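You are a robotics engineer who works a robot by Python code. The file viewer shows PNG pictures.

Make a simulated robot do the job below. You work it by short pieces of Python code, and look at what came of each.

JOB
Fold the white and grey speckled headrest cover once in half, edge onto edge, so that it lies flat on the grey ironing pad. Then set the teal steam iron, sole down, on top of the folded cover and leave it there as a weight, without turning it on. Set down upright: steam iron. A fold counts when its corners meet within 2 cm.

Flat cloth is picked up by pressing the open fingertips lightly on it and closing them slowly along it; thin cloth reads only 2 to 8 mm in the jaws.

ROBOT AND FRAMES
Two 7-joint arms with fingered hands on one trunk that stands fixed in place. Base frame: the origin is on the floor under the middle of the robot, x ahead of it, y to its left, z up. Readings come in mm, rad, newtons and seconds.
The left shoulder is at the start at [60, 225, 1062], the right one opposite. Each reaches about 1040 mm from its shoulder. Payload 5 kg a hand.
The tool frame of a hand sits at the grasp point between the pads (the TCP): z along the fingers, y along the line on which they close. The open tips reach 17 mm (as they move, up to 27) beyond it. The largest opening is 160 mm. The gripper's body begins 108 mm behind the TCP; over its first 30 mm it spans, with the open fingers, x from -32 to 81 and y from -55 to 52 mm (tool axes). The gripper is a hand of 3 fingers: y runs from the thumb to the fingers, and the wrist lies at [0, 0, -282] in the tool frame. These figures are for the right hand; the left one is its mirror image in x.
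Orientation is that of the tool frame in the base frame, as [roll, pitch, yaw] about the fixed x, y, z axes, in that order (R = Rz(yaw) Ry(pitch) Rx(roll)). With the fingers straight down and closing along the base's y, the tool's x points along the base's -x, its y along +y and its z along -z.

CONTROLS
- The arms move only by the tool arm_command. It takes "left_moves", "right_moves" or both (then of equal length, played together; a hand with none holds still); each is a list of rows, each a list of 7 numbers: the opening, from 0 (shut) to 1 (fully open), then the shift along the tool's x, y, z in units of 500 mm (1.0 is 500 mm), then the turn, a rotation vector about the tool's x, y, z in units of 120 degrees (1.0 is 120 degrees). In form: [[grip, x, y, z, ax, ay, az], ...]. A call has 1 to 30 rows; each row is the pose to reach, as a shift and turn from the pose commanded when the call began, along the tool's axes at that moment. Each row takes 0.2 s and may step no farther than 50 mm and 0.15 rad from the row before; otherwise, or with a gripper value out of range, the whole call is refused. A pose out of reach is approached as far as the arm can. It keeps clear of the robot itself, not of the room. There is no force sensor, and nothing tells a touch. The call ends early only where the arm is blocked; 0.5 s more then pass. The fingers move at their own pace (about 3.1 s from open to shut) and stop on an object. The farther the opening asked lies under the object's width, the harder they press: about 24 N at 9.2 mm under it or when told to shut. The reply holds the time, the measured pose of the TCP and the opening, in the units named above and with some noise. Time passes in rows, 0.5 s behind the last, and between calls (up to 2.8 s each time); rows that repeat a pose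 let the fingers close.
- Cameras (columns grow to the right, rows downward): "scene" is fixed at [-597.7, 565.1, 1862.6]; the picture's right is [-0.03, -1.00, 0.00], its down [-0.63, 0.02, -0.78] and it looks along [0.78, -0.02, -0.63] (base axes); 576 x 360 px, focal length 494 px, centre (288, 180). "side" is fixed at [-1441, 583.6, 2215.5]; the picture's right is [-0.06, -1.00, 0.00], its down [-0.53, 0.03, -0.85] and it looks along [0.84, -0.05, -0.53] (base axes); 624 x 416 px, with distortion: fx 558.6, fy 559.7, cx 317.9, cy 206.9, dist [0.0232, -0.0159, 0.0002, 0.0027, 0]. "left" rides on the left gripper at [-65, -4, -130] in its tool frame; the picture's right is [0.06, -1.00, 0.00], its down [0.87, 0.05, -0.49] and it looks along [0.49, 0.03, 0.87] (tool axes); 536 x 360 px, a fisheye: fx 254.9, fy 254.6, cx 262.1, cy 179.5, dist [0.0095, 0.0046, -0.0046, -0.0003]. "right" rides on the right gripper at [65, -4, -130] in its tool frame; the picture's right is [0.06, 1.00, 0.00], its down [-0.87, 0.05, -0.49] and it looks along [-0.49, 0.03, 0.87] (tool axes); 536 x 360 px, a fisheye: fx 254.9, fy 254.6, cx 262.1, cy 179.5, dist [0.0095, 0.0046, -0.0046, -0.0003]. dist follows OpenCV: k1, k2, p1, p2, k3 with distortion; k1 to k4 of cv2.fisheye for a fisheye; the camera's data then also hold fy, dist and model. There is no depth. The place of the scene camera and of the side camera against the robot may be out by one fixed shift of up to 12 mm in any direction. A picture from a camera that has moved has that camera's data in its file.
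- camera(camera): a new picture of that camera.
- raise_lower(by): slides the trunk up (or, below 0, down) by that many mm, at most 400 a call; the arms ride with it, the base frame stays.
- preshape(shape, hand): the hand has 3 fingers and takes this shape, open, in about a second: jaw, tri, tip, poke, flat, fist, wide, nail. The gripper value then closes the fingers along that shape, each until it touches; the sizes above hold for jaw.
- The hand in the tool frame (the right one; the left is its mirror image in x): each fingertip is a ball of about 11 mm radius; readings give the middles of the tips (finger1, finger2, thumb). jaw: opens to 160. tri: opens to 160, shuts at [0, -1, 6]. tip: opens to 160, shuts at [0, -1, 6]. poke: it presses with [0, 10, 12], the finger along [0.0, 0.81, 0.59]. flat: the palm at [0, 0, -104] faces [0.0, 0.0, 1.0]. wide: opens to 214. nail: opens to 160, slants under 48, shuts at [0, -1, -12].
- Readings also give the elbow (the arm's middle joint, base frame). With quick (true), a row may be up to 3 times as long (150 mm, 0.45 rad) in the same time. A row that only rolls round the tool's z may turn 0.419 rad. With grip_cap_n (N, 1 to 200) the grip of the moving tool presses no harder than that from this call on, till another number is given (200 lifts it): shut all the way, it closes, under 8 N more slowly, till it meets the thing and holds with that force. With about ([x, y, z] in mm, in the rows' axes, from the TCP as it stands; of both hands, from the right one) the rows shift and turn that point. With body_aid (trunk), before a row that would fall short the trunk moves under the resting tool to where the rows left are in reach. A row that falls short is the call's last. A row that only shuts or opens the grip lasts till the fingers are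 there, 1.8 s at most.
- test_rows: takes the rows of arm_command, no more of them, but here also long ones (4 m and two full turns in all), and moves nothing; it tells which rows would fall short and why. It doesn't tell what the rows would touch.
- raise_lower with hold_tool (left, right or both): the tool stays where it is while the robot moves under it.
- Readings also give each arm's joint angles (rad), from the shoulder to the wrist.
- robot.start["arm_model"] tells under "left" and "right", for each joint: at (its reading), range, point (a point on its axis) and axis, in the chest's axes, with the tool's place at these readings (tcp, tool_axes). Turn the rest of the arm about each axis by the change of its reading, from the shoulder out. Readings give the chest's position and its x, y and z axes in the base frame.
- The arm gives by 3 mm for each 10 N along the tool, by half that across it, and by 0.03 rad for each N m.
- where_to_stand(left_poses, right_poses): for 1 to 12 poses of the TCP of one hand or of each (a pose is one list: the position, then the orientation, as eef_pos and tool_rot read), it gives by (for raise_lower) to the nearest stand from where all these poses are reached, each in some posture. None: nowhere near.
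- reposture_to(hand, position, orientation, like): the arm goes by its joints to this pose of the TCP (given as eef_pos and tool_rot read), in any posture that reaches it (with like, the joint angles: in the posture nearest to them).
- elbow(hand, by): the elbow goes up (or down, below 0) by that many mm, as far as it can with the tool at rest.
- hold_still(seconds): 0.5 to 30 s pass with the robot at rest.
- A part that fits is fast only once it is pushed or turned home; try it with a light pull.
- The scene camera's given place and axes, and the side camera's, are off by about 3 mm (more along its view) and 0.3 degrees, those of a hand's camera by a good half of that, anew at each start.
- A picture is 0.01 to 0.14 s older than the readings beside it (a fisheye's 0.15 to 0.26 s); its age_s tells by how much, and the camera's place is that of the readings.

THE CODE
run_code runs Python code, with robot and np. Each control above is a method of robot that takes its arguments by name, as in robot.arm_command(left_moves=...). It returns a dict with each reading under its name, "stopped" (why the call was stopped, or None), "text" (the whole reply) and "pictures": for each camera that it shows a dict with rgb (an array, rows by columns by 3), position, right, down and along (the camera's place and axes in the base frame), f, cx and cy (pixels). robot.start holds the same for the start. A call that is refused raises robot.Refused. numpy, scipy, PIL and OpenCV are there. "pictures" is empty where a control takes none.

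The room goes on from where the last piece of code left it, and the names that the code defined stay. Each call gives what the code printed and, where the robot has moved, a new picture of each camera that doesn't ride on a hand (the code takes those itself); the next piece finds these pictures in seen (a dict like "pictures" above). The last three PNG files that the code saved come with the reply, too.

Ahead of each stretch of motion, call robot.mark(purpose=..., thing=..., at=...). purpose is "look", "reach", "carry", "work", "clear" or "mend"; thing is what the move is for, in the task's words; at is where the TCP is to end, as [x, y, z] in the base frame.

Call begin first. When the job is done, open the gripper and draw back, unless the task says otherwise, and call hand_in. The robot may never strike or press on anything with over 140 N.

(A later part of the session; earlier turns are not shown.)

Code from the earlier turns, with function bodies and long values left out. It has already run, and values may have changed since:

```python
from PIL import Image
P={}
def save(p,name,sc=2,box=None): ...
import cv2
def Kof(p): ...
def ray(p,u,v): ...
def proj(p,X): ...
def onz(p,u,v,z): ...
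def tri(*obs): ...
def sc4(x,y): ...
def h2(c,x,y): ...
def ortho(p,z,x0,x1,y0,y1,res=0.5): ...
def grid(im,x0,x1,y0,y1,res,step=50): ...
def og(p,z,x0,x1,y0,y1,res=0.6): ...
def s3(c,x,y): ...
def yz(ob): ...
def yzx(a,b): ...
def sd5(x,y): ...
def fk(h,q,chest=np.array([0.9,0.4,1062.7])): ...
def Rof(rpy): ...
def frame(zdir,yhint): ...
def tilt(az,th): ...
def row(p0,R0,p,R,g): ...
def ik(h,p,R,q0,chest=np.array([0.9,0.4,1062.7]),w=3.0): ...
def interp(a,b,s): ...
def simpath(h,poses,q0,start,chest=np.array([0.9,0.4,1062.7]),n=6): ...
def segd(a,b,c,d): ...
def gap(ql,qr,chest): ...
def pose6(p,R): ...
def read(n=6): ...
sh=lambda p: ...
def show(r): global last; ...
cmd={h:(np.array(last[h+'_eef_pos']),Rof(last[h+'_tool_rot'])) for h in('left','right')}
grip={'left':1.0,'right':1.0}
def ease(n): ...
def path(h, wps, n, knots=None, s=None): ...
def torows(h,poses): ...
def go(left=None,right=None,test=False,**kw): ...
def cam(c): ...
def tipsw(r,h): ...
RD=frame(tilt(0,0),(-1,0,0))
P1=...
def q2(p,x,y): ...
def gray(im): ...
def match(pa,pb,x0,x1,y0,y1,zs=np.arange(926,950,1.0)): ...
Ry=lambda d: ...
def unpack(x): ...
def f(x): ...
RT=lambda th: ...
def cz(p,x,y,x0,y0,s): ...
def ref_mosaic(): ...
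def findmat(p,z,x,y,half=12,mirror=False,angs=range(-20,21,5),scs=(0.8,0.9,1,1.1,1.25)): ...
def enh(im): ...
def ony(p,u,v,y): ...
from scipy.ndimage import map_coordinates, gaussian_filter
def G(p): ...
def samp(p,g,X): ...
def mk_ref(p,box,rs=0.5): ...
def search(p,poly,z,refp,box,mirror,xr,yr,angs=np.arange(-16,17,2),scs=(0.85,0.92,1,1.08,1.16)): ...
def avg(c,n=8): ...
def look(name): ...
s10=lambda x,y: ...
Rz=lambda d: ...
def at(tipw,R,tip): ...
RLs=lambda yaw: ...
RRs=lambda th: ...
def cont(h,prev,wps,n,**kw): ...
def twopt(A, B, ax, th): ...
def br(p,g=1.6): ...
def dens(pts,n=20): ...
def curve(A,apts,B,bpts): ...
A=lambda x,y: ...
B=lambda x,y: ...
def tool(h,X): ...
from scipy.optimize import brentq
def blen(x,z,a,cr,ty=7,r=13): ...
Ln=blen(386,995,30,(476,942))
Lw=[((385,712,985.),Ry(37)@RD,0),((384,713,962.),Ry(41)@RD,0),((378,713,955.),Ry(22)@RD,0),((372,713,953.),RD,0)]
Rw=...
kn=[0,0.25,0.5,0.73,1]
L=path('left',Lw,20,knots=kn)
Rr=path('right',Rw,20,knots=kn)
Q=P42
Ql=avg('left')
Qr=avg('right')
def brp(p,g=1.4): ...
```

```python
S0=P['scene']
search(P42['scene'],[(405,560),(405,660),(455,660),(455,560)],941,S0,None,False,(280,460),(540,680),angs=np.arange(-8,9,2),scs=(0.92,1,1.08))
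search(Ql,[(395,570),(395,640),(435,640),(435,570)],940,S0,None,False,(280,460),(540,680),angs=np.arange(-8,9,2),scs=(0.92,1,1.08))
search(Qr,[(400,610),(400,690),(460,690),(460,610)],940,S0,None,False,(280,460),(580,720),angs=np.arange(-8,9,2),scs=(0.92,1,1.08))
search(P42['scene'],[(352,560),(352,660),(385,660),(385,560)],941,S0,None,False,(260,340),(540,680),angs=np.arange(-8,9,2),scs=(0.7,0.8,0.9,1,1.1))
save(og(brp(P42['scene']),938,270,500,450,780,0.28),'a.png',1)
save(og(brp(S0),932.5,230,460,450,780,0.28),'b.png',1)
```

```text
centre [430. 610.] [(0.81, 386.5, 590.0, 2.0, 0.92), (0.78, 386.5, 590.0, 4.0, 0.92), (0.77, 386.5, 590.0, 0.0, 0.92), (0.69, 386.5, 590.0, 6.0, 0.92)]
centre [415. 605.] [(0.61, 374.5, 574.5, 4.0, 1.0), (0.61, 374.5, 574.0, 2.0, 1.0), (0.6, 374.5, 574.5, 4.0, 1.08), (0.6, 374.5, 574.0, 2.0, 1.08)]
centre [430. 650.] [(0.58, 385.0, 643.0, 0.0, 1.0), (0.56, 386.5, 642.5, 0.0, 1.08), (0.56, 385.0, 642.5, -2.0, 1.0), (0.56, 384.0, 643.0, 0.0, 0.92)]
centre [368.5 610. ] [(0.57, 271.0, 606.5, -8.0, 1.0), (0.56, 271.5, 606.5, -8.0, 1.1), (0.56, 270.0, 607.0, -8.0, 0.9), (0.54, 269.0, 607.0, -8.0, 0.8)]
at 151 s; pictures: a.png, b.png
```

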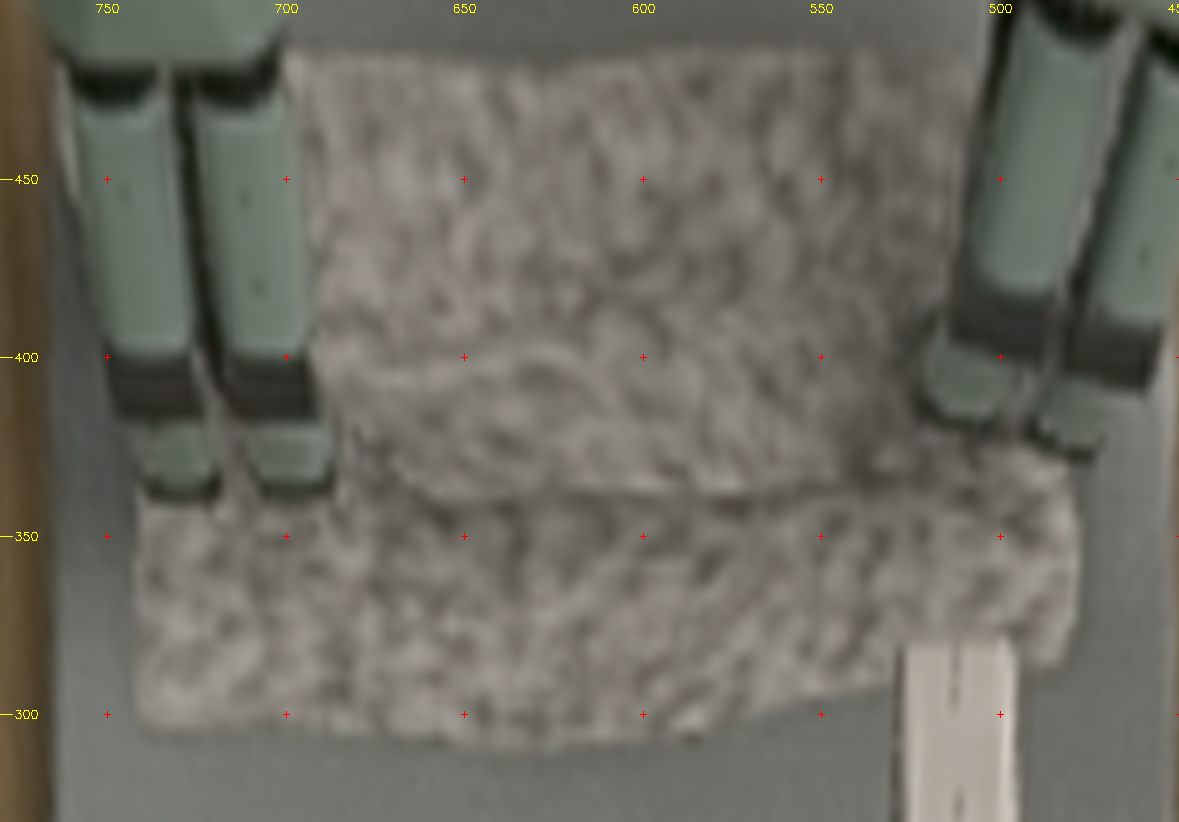

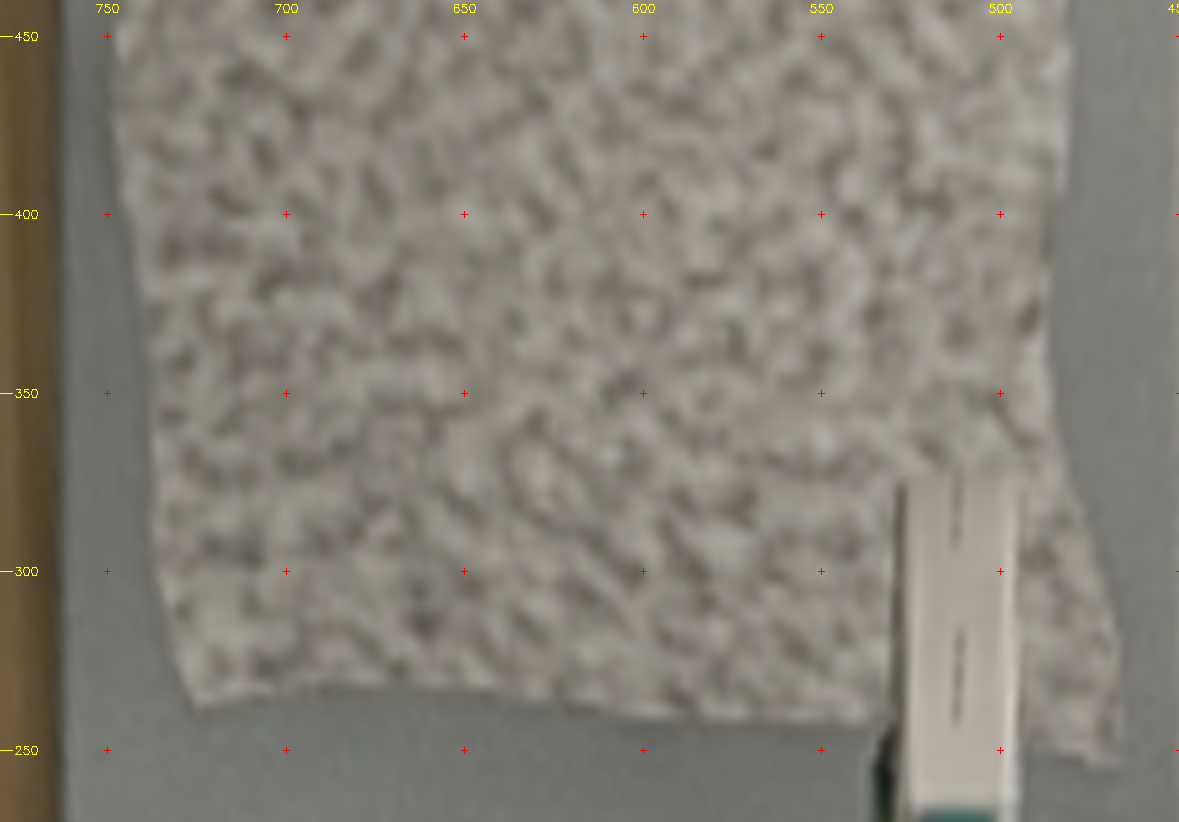

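```python
def curve2(A,apts,B,bpts):
    for a in apts:
        print(a,min((tri(A(*a),B(*b)) for b in dens(bpts,10)),key=lambda r:r[1][0]))
print('P41 row1')
curve2(lambda x,y:cz(P41['scene'],x,y,195,160,10),[(500,418),(600,408),(700,410),(800,428),(880,430)],lambda x,y:cz(P41['left'],x,y,190,60,5),[(350,660),(290,770),(250,900),(265,1000),(295,1120),(380,1190),(470,1250)])
for x,y in((600,456),(700,456),(800,455)):
    print([onz(*cz(P41['scene'],x,y,195,160,10),z).round().tolist() for z in(950,960,970)])
print('P42 row1')
curve2(lambda x,y:cz(P42['scene'],x,y,195,170,10),[(480,527),(600,522),(700,520),(800,520),(880,513)],lambda x,y:q2(P42['left'],x,y),[(505,415),(470,445),(468,480),(477,530),(485,575),(520,600),(535,620)])
print('P42 ridge')
curve2(lambda x,y:cz(P42['scene'],x,y,195,170,10),[(420,443),(500,435),(600,422)],lambda x,y:q2(P42['left'],x,y),[(527,385),(535,440),(545,500),(550,560),(555,620)])
save(br(Ql,1.2),'l.png',8,(195,170,335,345)); save(br(Qr,1.2),'r.png',8,(215,110,345,295))
save(br(P42['scene'],1.4),'a.png',13,(205,205,315,235))
```

```text
P41 row1
(500, 418) (array([ 368.9,  650.1, 1006.3]), [0.1, 0.1])
(600, 408) (array([ 370.7,  623.9, 1007.7]), [0.3, 0.3])
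(700, 410) (array([ 373.1,  598.3, 1003.7]), [0.2, 0.2])
(800, 428) (array([377.1, 572.2, 993.2]), [0.1, 0.1])
(880, 430) (array([385.5, 550.9, 984.7]), [0.0, 0.0])
[[416.0, 628.0, 950.0], [405.0, 627.0, 960.0], [394.0, 626.0, 970.0]]
[[415.0, 600.0, 950.0], [404.0, 600.0, 960.0], [393.0, 599.0, 970.0]]
[[415.0, 573.0, 950.0], [403.0, 573.0, 960.0], [392.0, 572.0, 970.0]]
P42 row1
(480, 527) (array([349.1, 657.9, 950. ]), [0.1, 0.1])
(600, 522) (array([348.6, 626.1, 951.3]), [0.1, 0.1])
(700, 520) (array([348.3, 599.6, 951.8]), [0.0, 0.0])
(800, 520) (array([356.3, 573.2, 943.2]), [0.0, 0.0])
(880, 513) (array([362.8, 551.8, 938.8]), [0.2, 0.2])
P42 ridge
(420, 443) (array([374. , 674.7, 957.2]), [0.4, 0.4])
(500, 435) (array([375.7, 653.4, 957.8]), [0.5, 0.5])
(600, 422) (array([376.2, 626.1, 962.1]), [0.2, 0.2])
at 151 s; pictures: l.png, r.png, a.png
```

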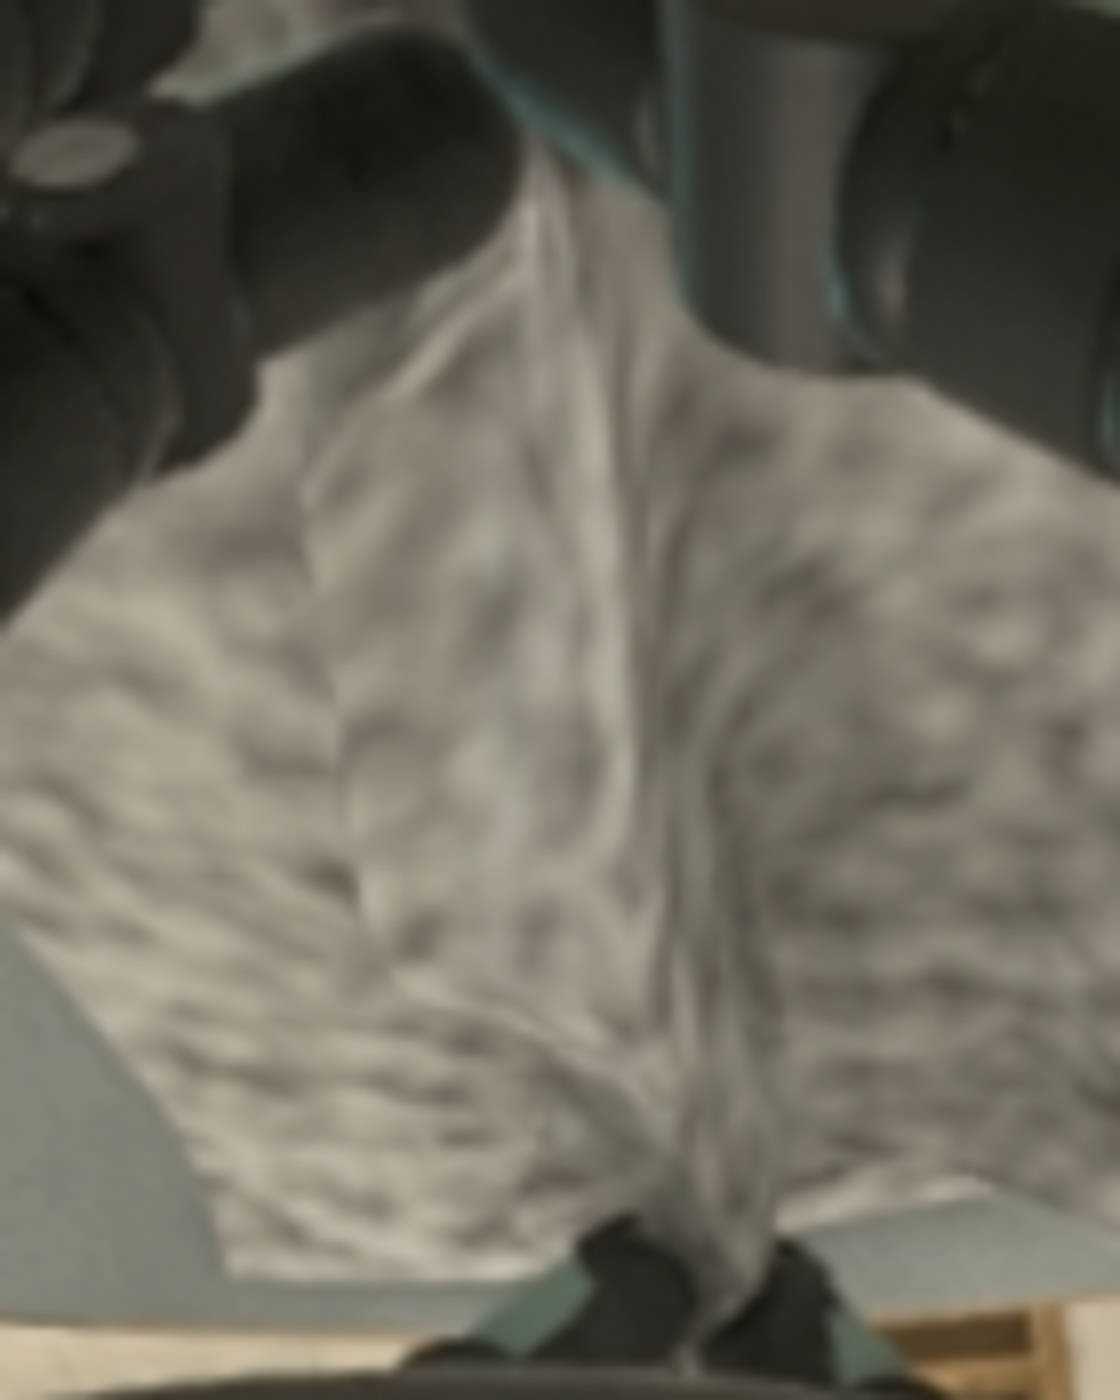

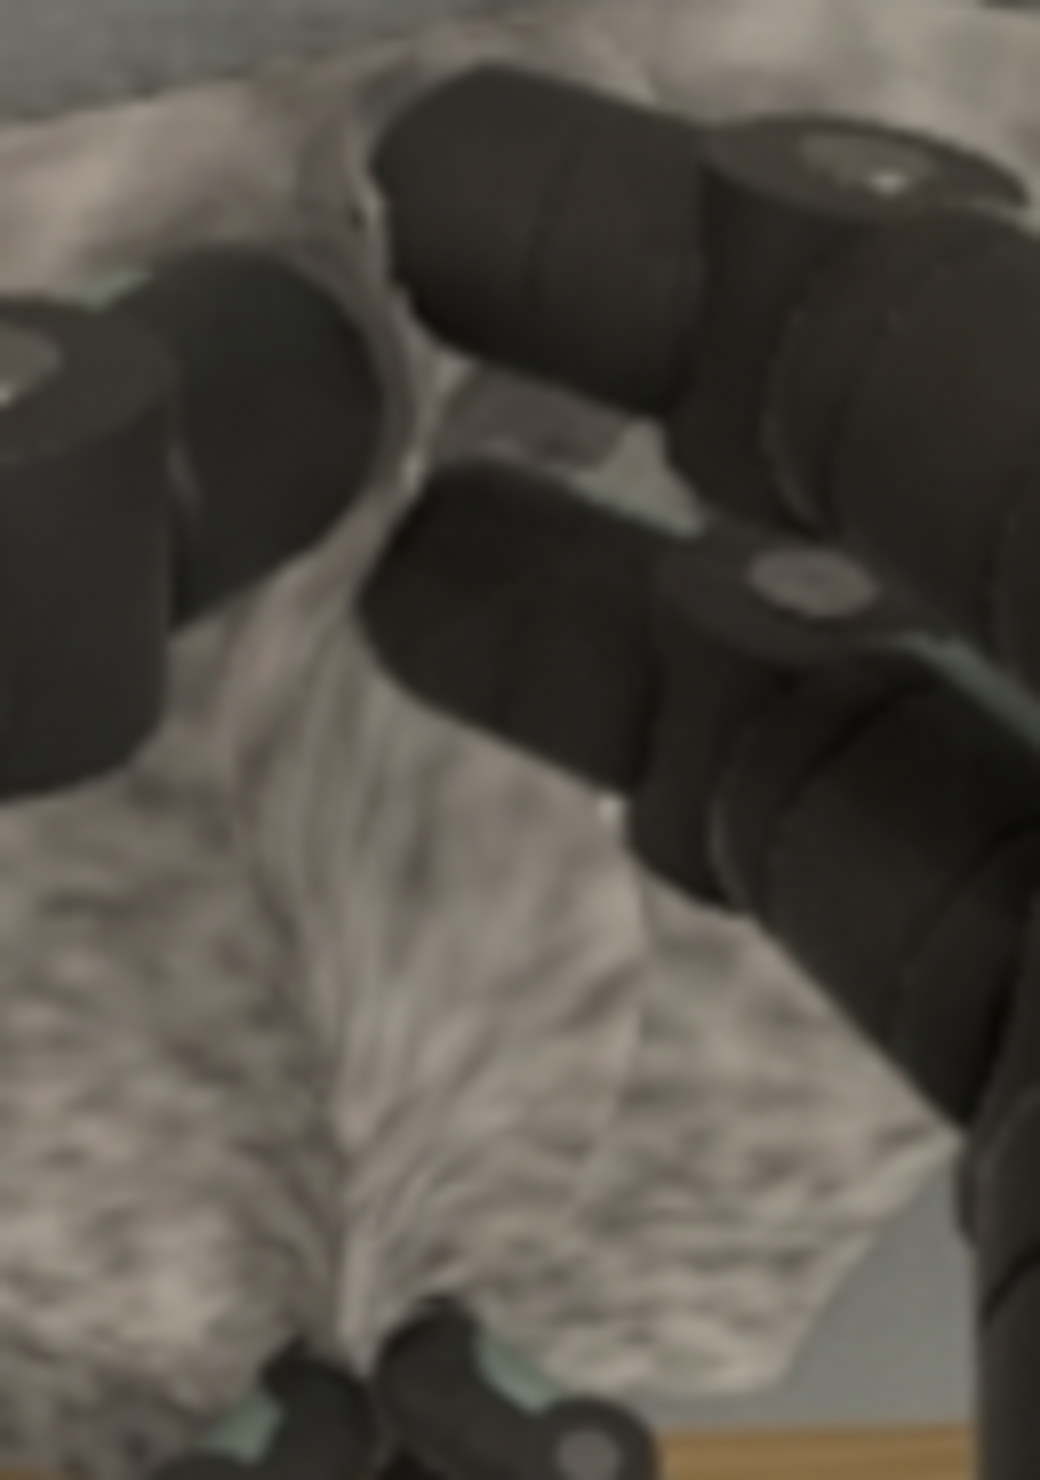

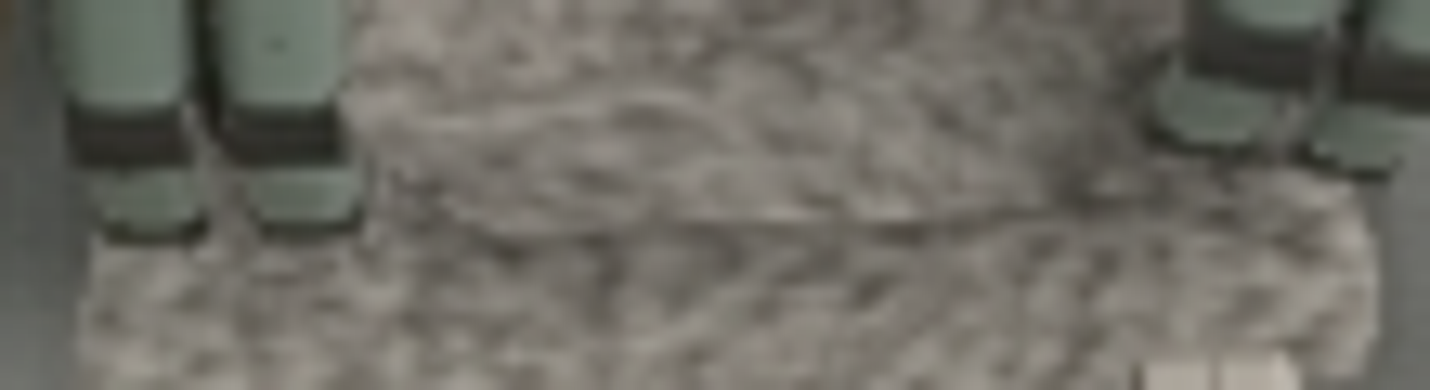

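```python
def plane_img(p,o,eu,ev,ur,vr,res=0.25):
    us=np.arange(ur[1],ur[0],-res); vs=np.arange(vr[1],vr[0],-res); V,U=np.meshgrid(vs,us)
    pts=np.array(o,float)+U.reshape(-1,1)*np.array(eu)+V.reshape(-1,1)*np.array(ev)
    uv=proj(p,pts).astype(np.float32).reshape(U.shape+(2,))
    return cv2.remap(p['rgb'],uv[...,0],uv[...,1],cv2.INTER_CUBIC)
def nrm(im):
    g=np.log(cv2.cvtColor(im,cv2.COLOR_RGB2GRAY).astype(np.float32)+5); g=gaussian_filter(g,2)-gaussian_filter(g,50)
    return np.clip(128+g/g.std()*50,0,255).astype(np.uint8)
eu=np.array([27.5,0,11.]); eu/=np.linalg.norm(eu)
ims=[nrm(plane_img(p,(348.5,0,951),eu,(0,1,0),(-8,45),(530,690))) for p in(Ql,Qr,P42['scene'])]
ims2=[nrm(plane_img(P['scene'],(262,0,932.5),(1,0,0),(0,1,0),(-8,80),(525,685))),nrm(plane_img(P1['left'],(256,0,932.5),(1,0,0),(0,1,0),(-8,63),(525,685)))]
a=np.vstack(ims); b=np.vstack(ims2); h=min(len(a),len(b))
Image.fromarray(np.hstack([a[:h],np.full((h,10),255,np.uint8),b[:h]])).save('a.png')
```

```text
at 151 s; pictures: a.png
```

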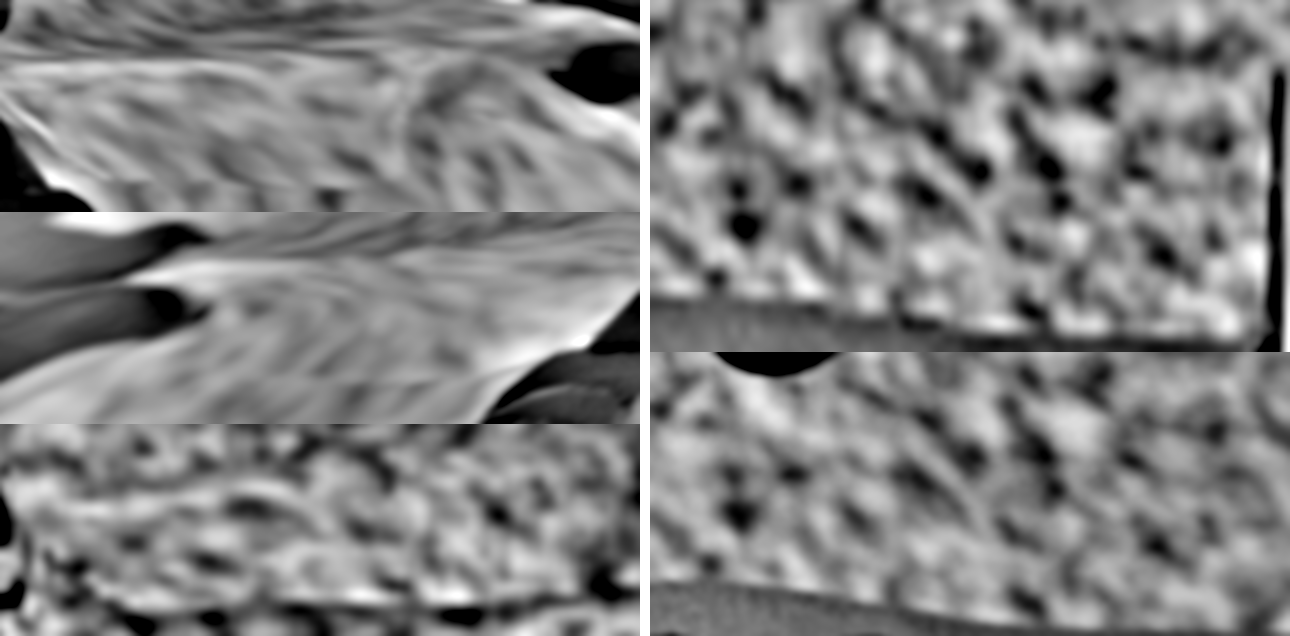

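```python
def Lp(ax,z=943.2,ay=728.5): return twopt((ax,ay,z),(381,713,z+1),-15,0)
def Rp(ax,z=943.2,ay=492.5,bx=396): return twopt((ax,ay,z),(bx,507.5,z+1),15,LEAN)
for LEAN in (16,-16):
    print(LEAN,[ (p.round(1),R[:,2].round(2),R[:,1].round(2),round(g,3)) for p,R,g in (Rp(373.9),Rp(345),Rp(320))])
print([ (p.round(1),R[:,2].round(2),R[:,1].round(2),round(g,3)) for p,R,g in (Lp(358.9),Lp(335),Lp(315))])
print(cmd['left'][0],cmd['right'][0],cmd['right'][1][:,2])
```

```text
16 [(array([385.4, 506. , 950.8]), array([-0.16,  0.23, -0.96]), array([-0.99, -0.03,  0.15]), 0.001), (array([370.5, 505.8, 951. ]), array([-0.08,  0.26, -0.96]), array([-1.  , -0.02,  0.08]), 0.181), (array([357.8, 505.7, 951. ]), array([-0.05,  0.27, -0.96]), array([-1.  , -0.01,  0.05]), 0.338)]
-16 [(array([383.8, 508.6, 947.2]), array([ 0.15, -0.23, -0.96]), array([-0.99, -0.01, -0.16]), 0.001), (array([369.7, 508.7, 947. ]), array([ 0.08, -0.26, -0.96]), array([-1.  , -0.01, -0.08]), 0.181), (array([357.3, 508.7, 946.9]), array([ 0.05, -0.27, -0.96]), array([-1.  , -0.  , -0.05]), 0.338)]
[(array([369.3, 713.3, 949.2]), array([ 0.,  0., -1.]), array([-1.  ,  0.02, -0.  ]), 0.003), (array([357.4, 713.3, 949.2]), array([-0., -0., -1.]), array([-1.  ,  0.01, -0.  ]), 0.151), (array([347.4, 713.3, 949.2]), array([-0.,  0., -1.]), array([-1.  ,  0.01, -0.  ]), 0.276)]
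[372. 713. 953.] [383. 507. 957.] [ 4.44238343e-18  2.58819045e-01 -9.65925826e-01]
at 151 s; pictures: none, as the robot has not moved
```

```python
LEAN=16
l0=Lp(358.9); r0=Rp(373.9)
L=path('left',[(l0[0],l0[1],0)],4); Rr=path('right',[(r0[0],r0[1],0)],4)
n=7
for k in range(1,n+1):
    L.append(Lp(358.9-26*k/n,ay=728.5+1.0*k/n)); Rr.append(Rp(373.9-29*k/n,ay=492.5-1.0*k/n))
if go(L,Rr,test=True):
    robot.mark(purpose='work',thing='headrest cover',at=[float(x) for x in L[-1][0].round()])
    r=go(L,Rr)
    print(tipsw(r,'left').round(1),tipsw(r,'right').round(1))
    look('P43'); save(np.clip(P43['scene']['rgb']*1.5,0,255).astype(np.uint8),'a.png',10,(195,170,335,250))
```

```text
['every row is in reach']
t 153.2 stopped None chest [-0.4, -0.8, 1177.7]
left [355.8, 714.8, 950.6] [3.14, -0.002, -1.605] gap 33.0 tips [[-15.4, 27.8, 5.5], [15.0, 23.0, 5.9], [0.2, -31.0, 4.3]] 
    q [0.862, 0.428, -0.159, 1.63, -0.419, 0.934, 1.967] elbow [186.0, 492.7, 1454.2]
right [369.2, 503.7, 951.4] [3.059, 0.271, -1.558] gap 36.8 tips [[15.2, 31.0, 5.9], [-15.4, 25.0, 5.8], [0.7, -29.5, 4.3]] 
    q [-0.941, 1.527, 0.445, 0.696, -0.836, 1.299, -2.271] elbow [284.7, 94.2, 1277.3]
["left joints allow a turn about the tool's z of: [5.411, -1.92]", "right joints allow a turn about the tool's z of: [5.76, -0.698]"]
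   left meas-cmd [-0.4  1.   1.4] [-0.002  0.002 -0.003]
   right meas-cmd [-1.1 -1.6  0.4] [ 0.003  0.003 -0.   ]
[[328.5 731.1 945.1]
 [332.3 700.6 944.8]
 [386.8 713.5 946.3]] [[338.  489.5 944.1]
 [343.6 519.2 951.9]
 [398.2 505.2 944.7]]
at 153 s; pictures: scene, side, l.png, r.png, a.png
```

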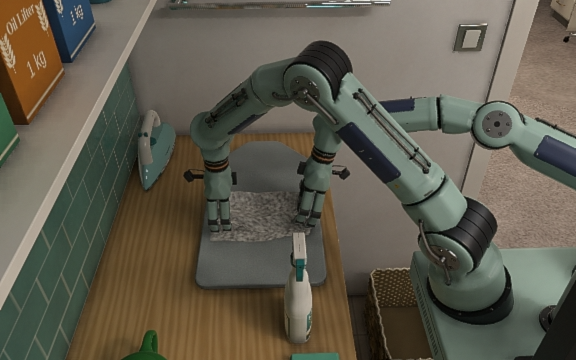

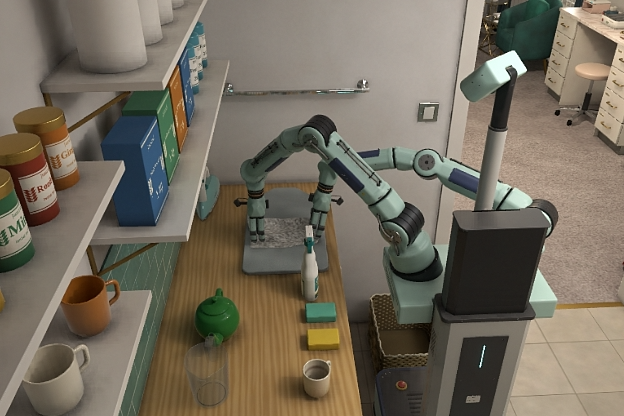

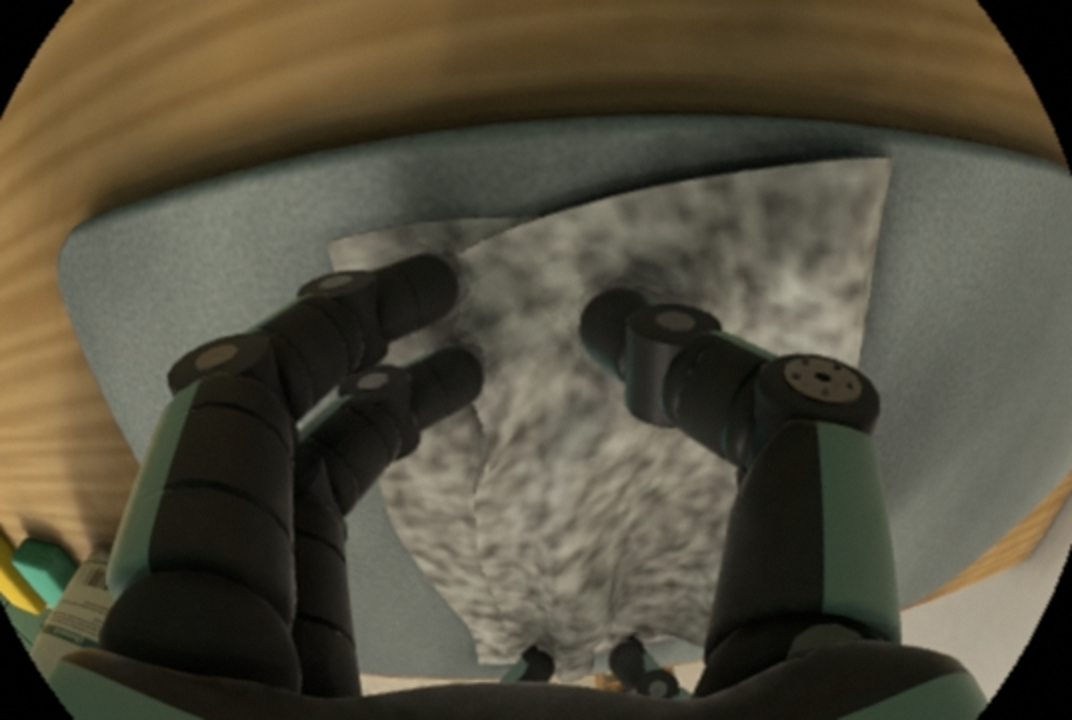

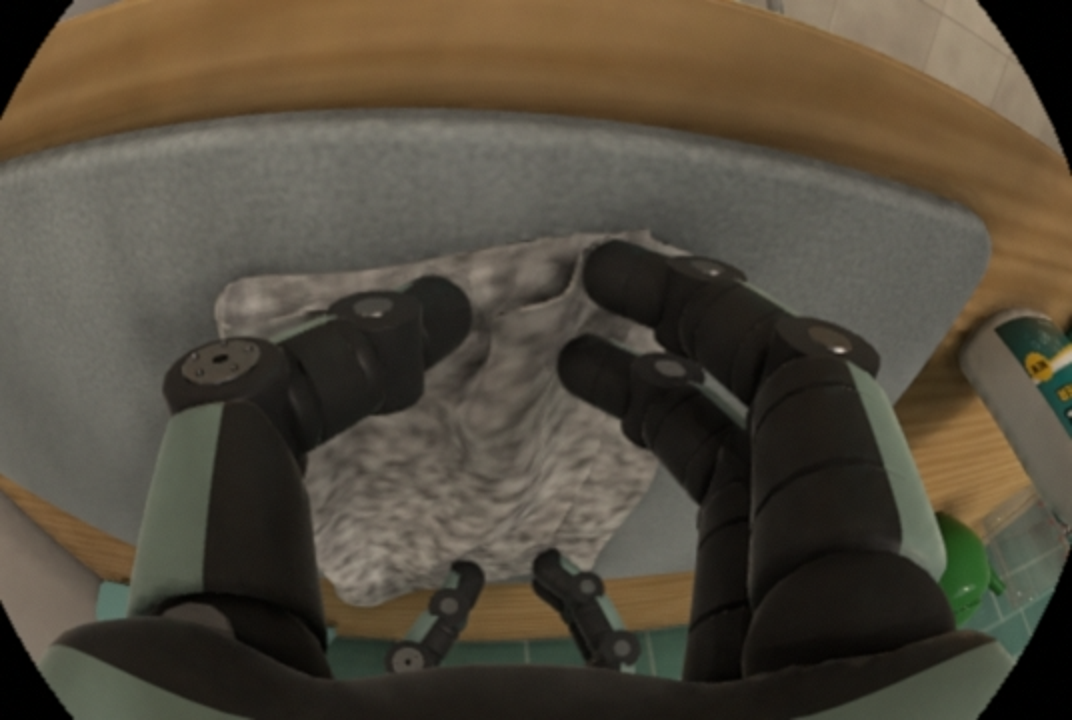

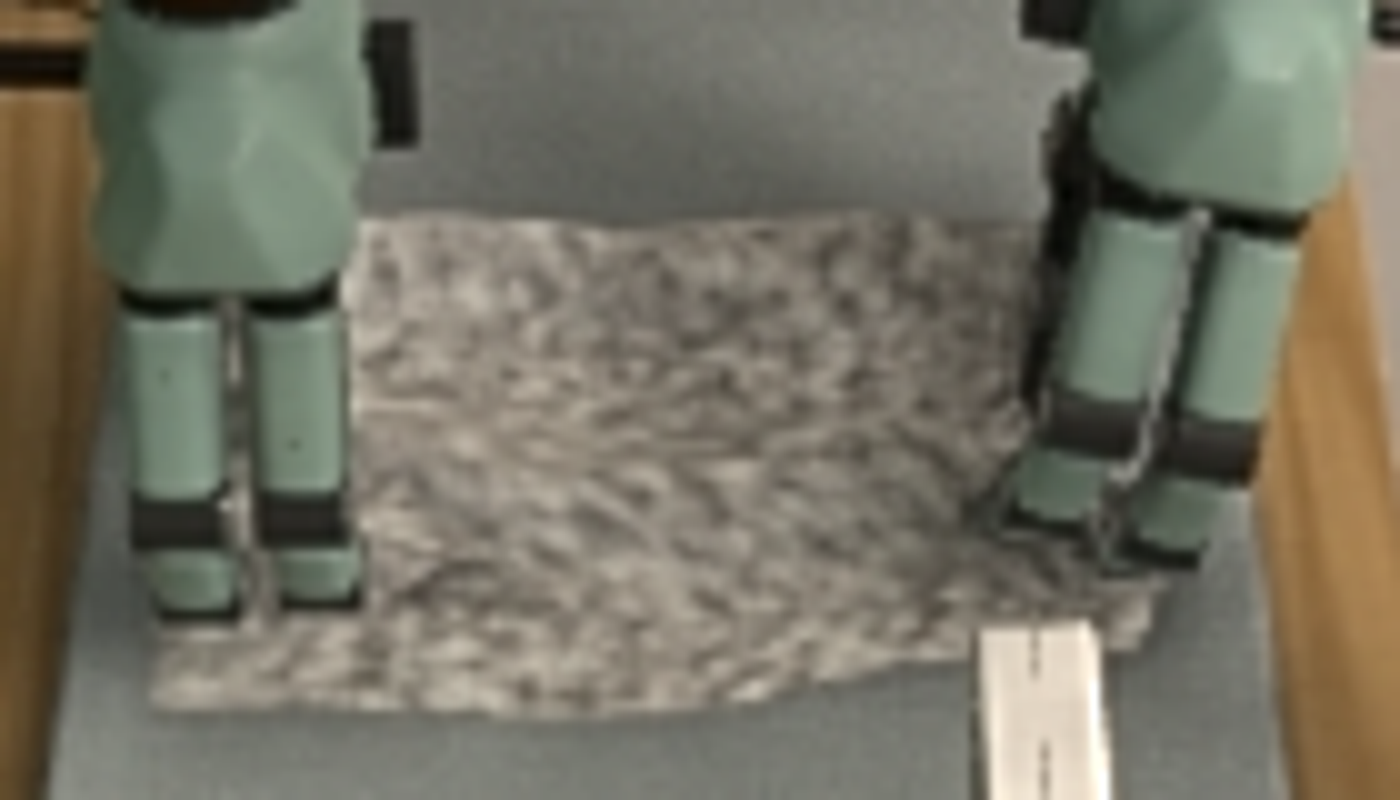

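```python
Q=P43
print('BL',onz(*q2(Q['left'],328,242),932.5),'creaseL',onz(*q2(Q['left'],890,157),943))
Ql=avg('left'); Qr=avg('right')
save(og(brp(Ql),935,270,500,470,780,0.28),'l.png',1); save(og(brp(Qr),935,270,500,450,760,0.28),'r.png',1)
save(br(Qr,1.4),'b.png',7,(200,100,380,260))
```

```text
BL [296.6964974  743.49049512 932.5       ] creaseL [473.99597639 762.5070735  943.        ]
at 154 s; pictures: l.png, r.png, b.png
```

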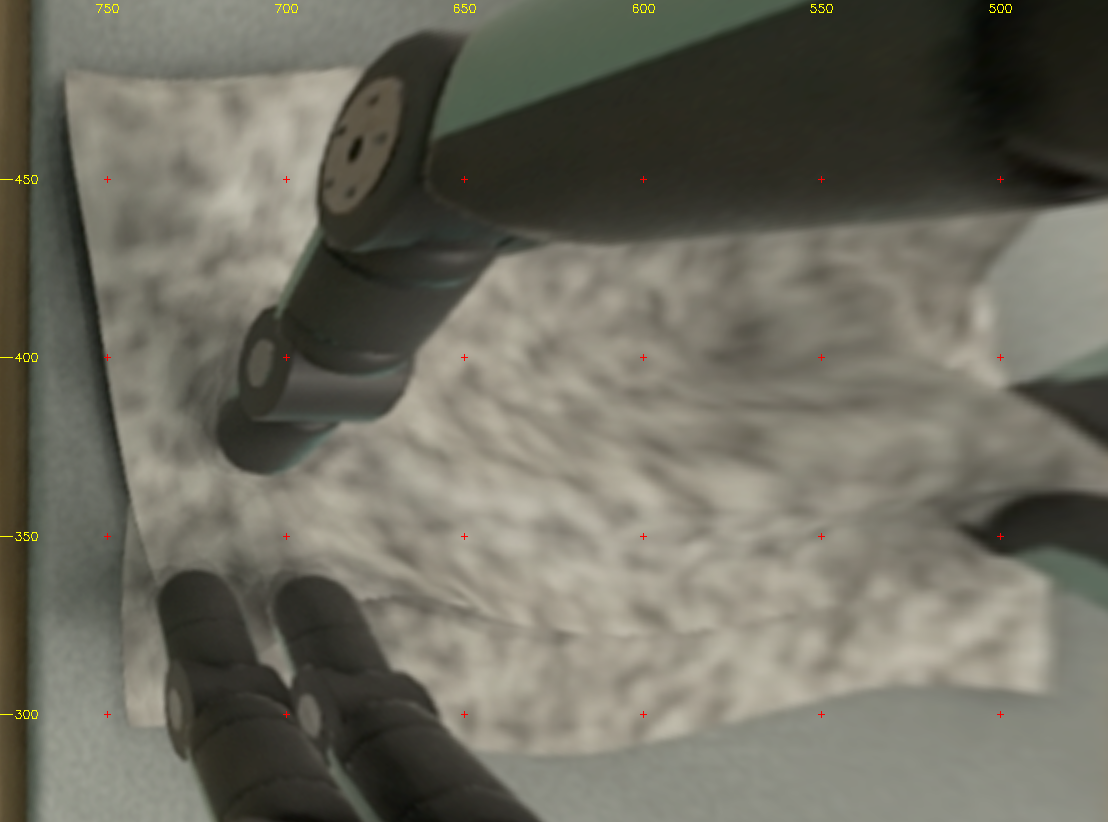

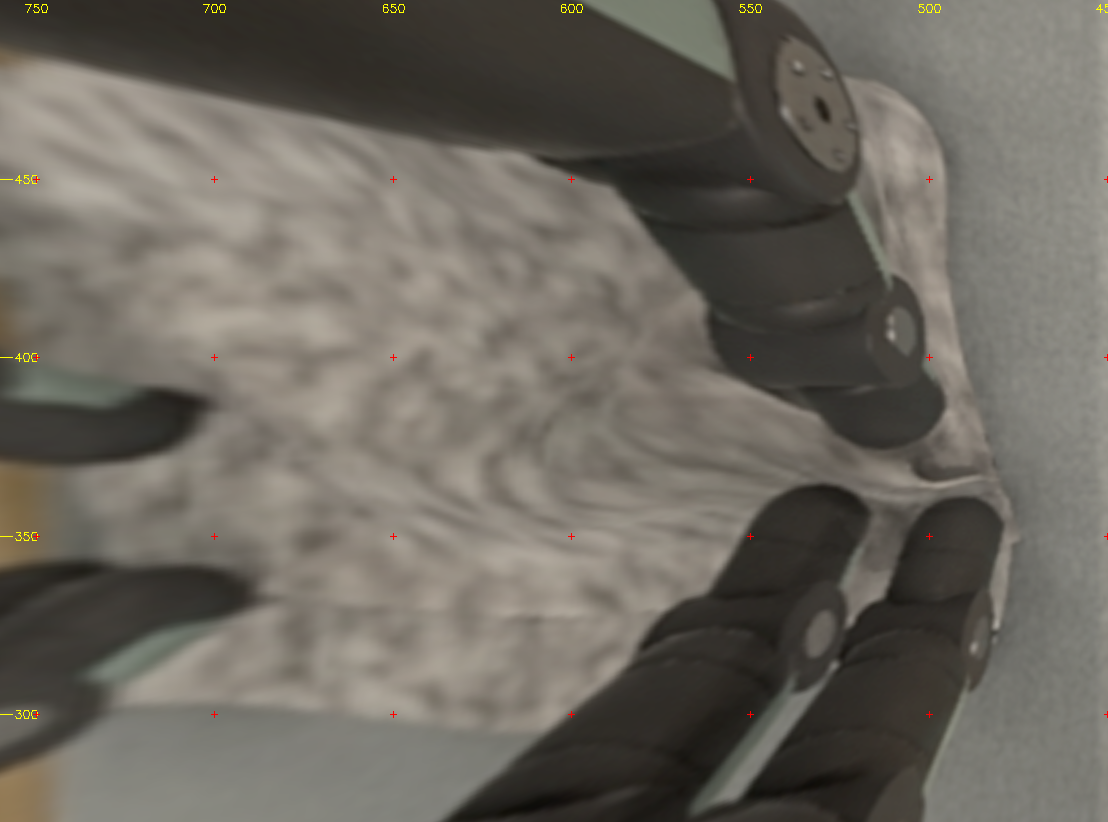

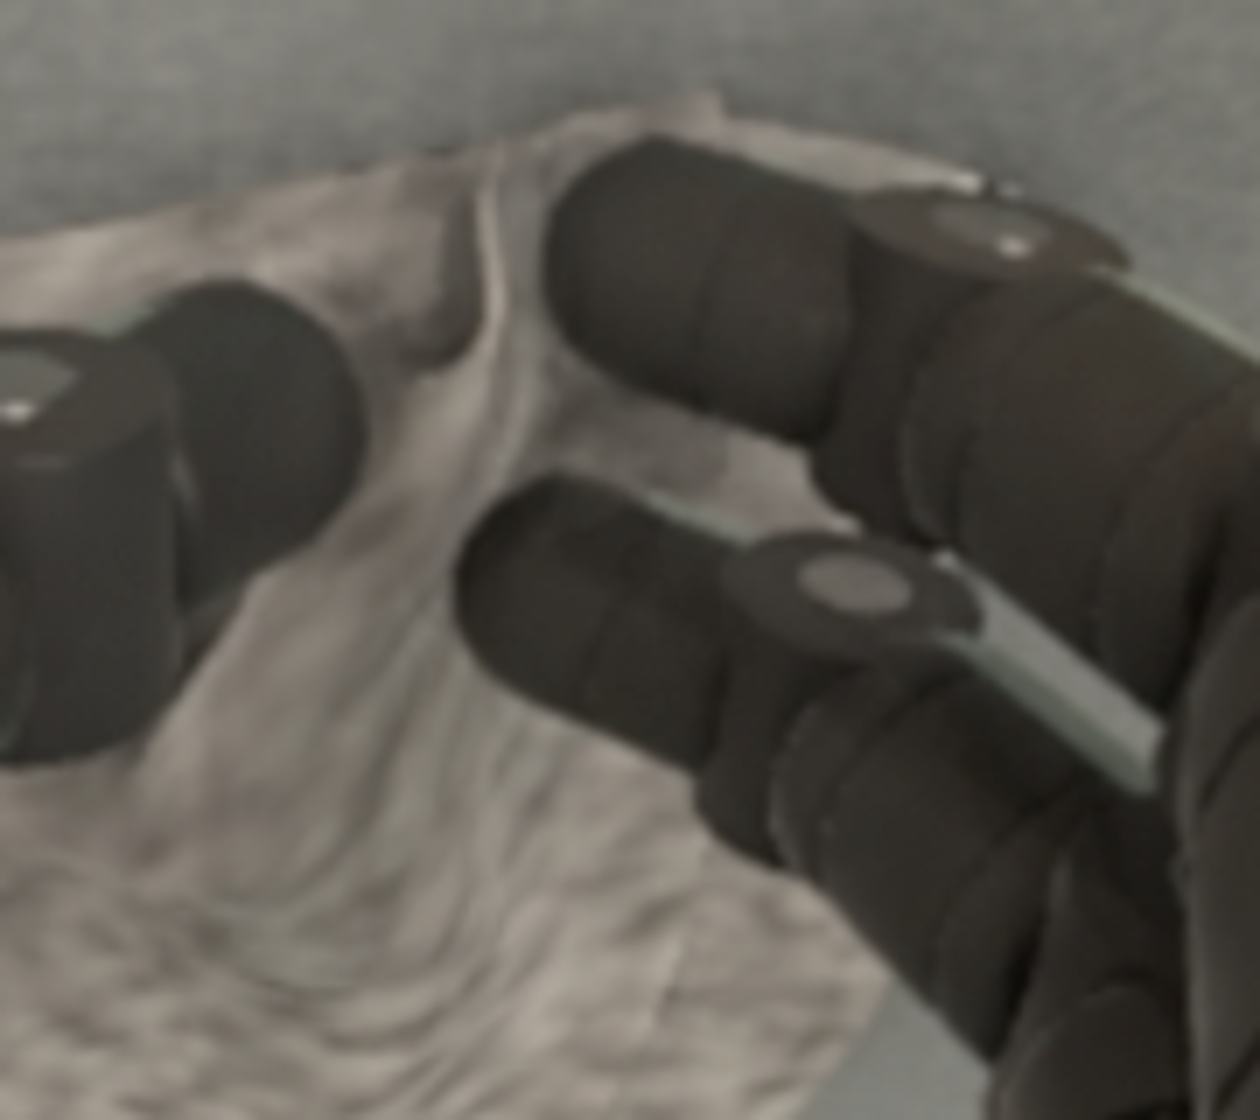

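```python
def Rp(ax,z=943.2,ay=492.5,bx=396,bz=944.2): return twopt((ax,ay,z),(bx,507.5,bz),15,16)
Rr=[Rp(345,947,491.5),Rp(348.5,951,491.5),Rp(353,952,491.5),Rp(357,950,491.5),Rp(360.5,946,491.5),Rp(360.5,942.6,491.5)]
n=9
for k in range(1,n+1): Rr.append(Rp(360.5-38*k/n,942.6,491.5+2.5*k/n))
lh=(cmd['left'][0].copy(),cmd['left'][1],grip['left'])
L=[lh]*len(Rr)
for s in ease(5):
    L.append((lh[0]+np.array([-16*s,2*s,0.7]),lh[1],lh[2])); Rr.append(Rr[-1])
print([round(g*160,1) for p,R,g in Rr])
if go(L,Rr,test=True):
    robot.mark(purpose='work',thing='headrest cover',at=[float(x) for x in Rr[-1][0].round()])
    r=go(L,Rr)
    print(tipsw(r,'left').round(1),tipsw(r,'right').round(1))
    look('P44'); save(np.clip(P44['scene']['rgb']*1.5,0,255).astype(np.uint8),'a.png',10,(195,170,335,250))
```

```text
[29.4, 26.3, 22.0, 17.8, 14.0, 14.0, 18.0, 22.1, 26.2, 30.4, 34.5, 38.7, 42.9, 47.0, 51.2, 51.2, 51.2, 51.2, 51.2, 51.2]
['right hand would fall short: row 3, 4, 5 (row 3: the arm is stretched; short by 5.0 mm and 0.087 rad; another posture of the arm reaches the last pose; with body_aid the robot looks for a place from which the rows are in reach)']
at 154 s; pictures: scene, side
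```

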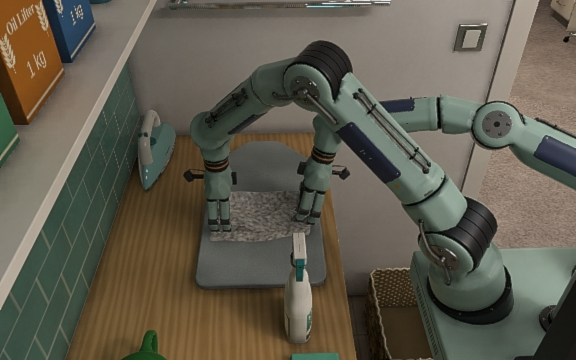

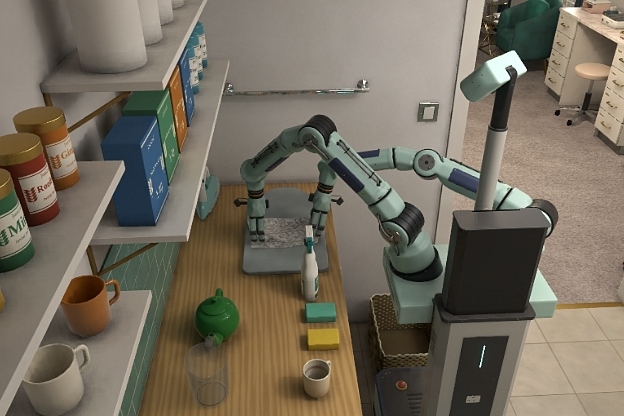

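```python
def Rp(ax,z=943.2,ay=492.5,bx=396,bz=944.2,ln=16): return twopt((ax,ay,z),(bx,507.5,bz),15,ln)
Rr=[Rp(345,947,491.5,bz=946.5,ln=16.5),Rp(348.5,950.5,491.5,bz=949.5,ln=17),Rp(353,951.5,491.5,bz=950.5,ln=17),Rp(357,950,491.5,bz=949.5,ln=17),Rp(360.5,946,491.5,bz=946.5,ln=17),Rp(360.5,942.6,491.5,bz=943.8,ln=17)]
n=9
for k in range(1,n+1): Rr.append(Rp(360.5-38*k/n,942.6,491.5+2.5*k/n,bz=943.8,ln=17))
lh=(cmd['left'][0].copy(),cmd['left'][1],grip['left'])
L=[lh]*len(Rr)
for s in ease(5):
    L.append((lh[0]+np.array([-16*s,2*s,0.7]),lh[1],lh[2])); Rr.append(Rr[-1])
if go(L,Rr,test=True):
    robot.mark(purpose='work',thing='headrest cover',at=[float(x) for x in Rr[-1][0].round()])
    r=go(L,Rr)
    print(tipsw(r,'left').round(1),tipsw(r,'right').round(1))
    look('P44'); save(np.clip(P44['scene']['rgb']*1.5,0,255).astype(np.uint8),'a.png',10,(195,170,335,250))
```

```text
['every row is in reach']
t 158.7 stopped None chest [-0.6, -0.8, 1177.7]
left [339.2, 717.0, 950.5] [3.14, -0.002, -1.605] gap 28.3 tips [[-14.7, 24.4, 5.4], [15.0, 23.0, 5.9], [-0.1, -26.0, 4.0]] 
    q [0.883, 0.412, -0.162, 1.656, -0.407, 0.918, 1.943] elbow [177.8, 494.0, 1452.9]
right [357.3, 505.2, 952.3] [3.076, 0.285, -1.593] gap 50.0 tips [[15.3, 36.0, 6.7], [-14.9, 34.8, 6.7], [-0.2, -36.5, 5.0]] 
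    q [-0.942, 1.478, 0.436, 0.815, -0.827, 1.189, -2.136] elbow [283.1, 89.6, 1293.1]
["left joints allow a turn about the tool's z of: [5.411, -1.92]", "right joints allow a turn about the tool's z of: [5.76, -0.873]"]
   left meas-cmd [-1.   1.2  0.6] [-0.002  0.002 -0.003]
   right meas-cmd [-1.9 -1.2  1.7] [-0.006  0.007  0.005]
[[315.3 732.5 945.1]
 [315.7 702.8 944.7]
 [365.2 716.2 946.5]] [[320.6 492.5 943.8]
 [322.5 521.5 952.3]
 [393.4 506.7 945.3]]
at 159 s; pictures: scene, side, l.png, r.png, a.png
```

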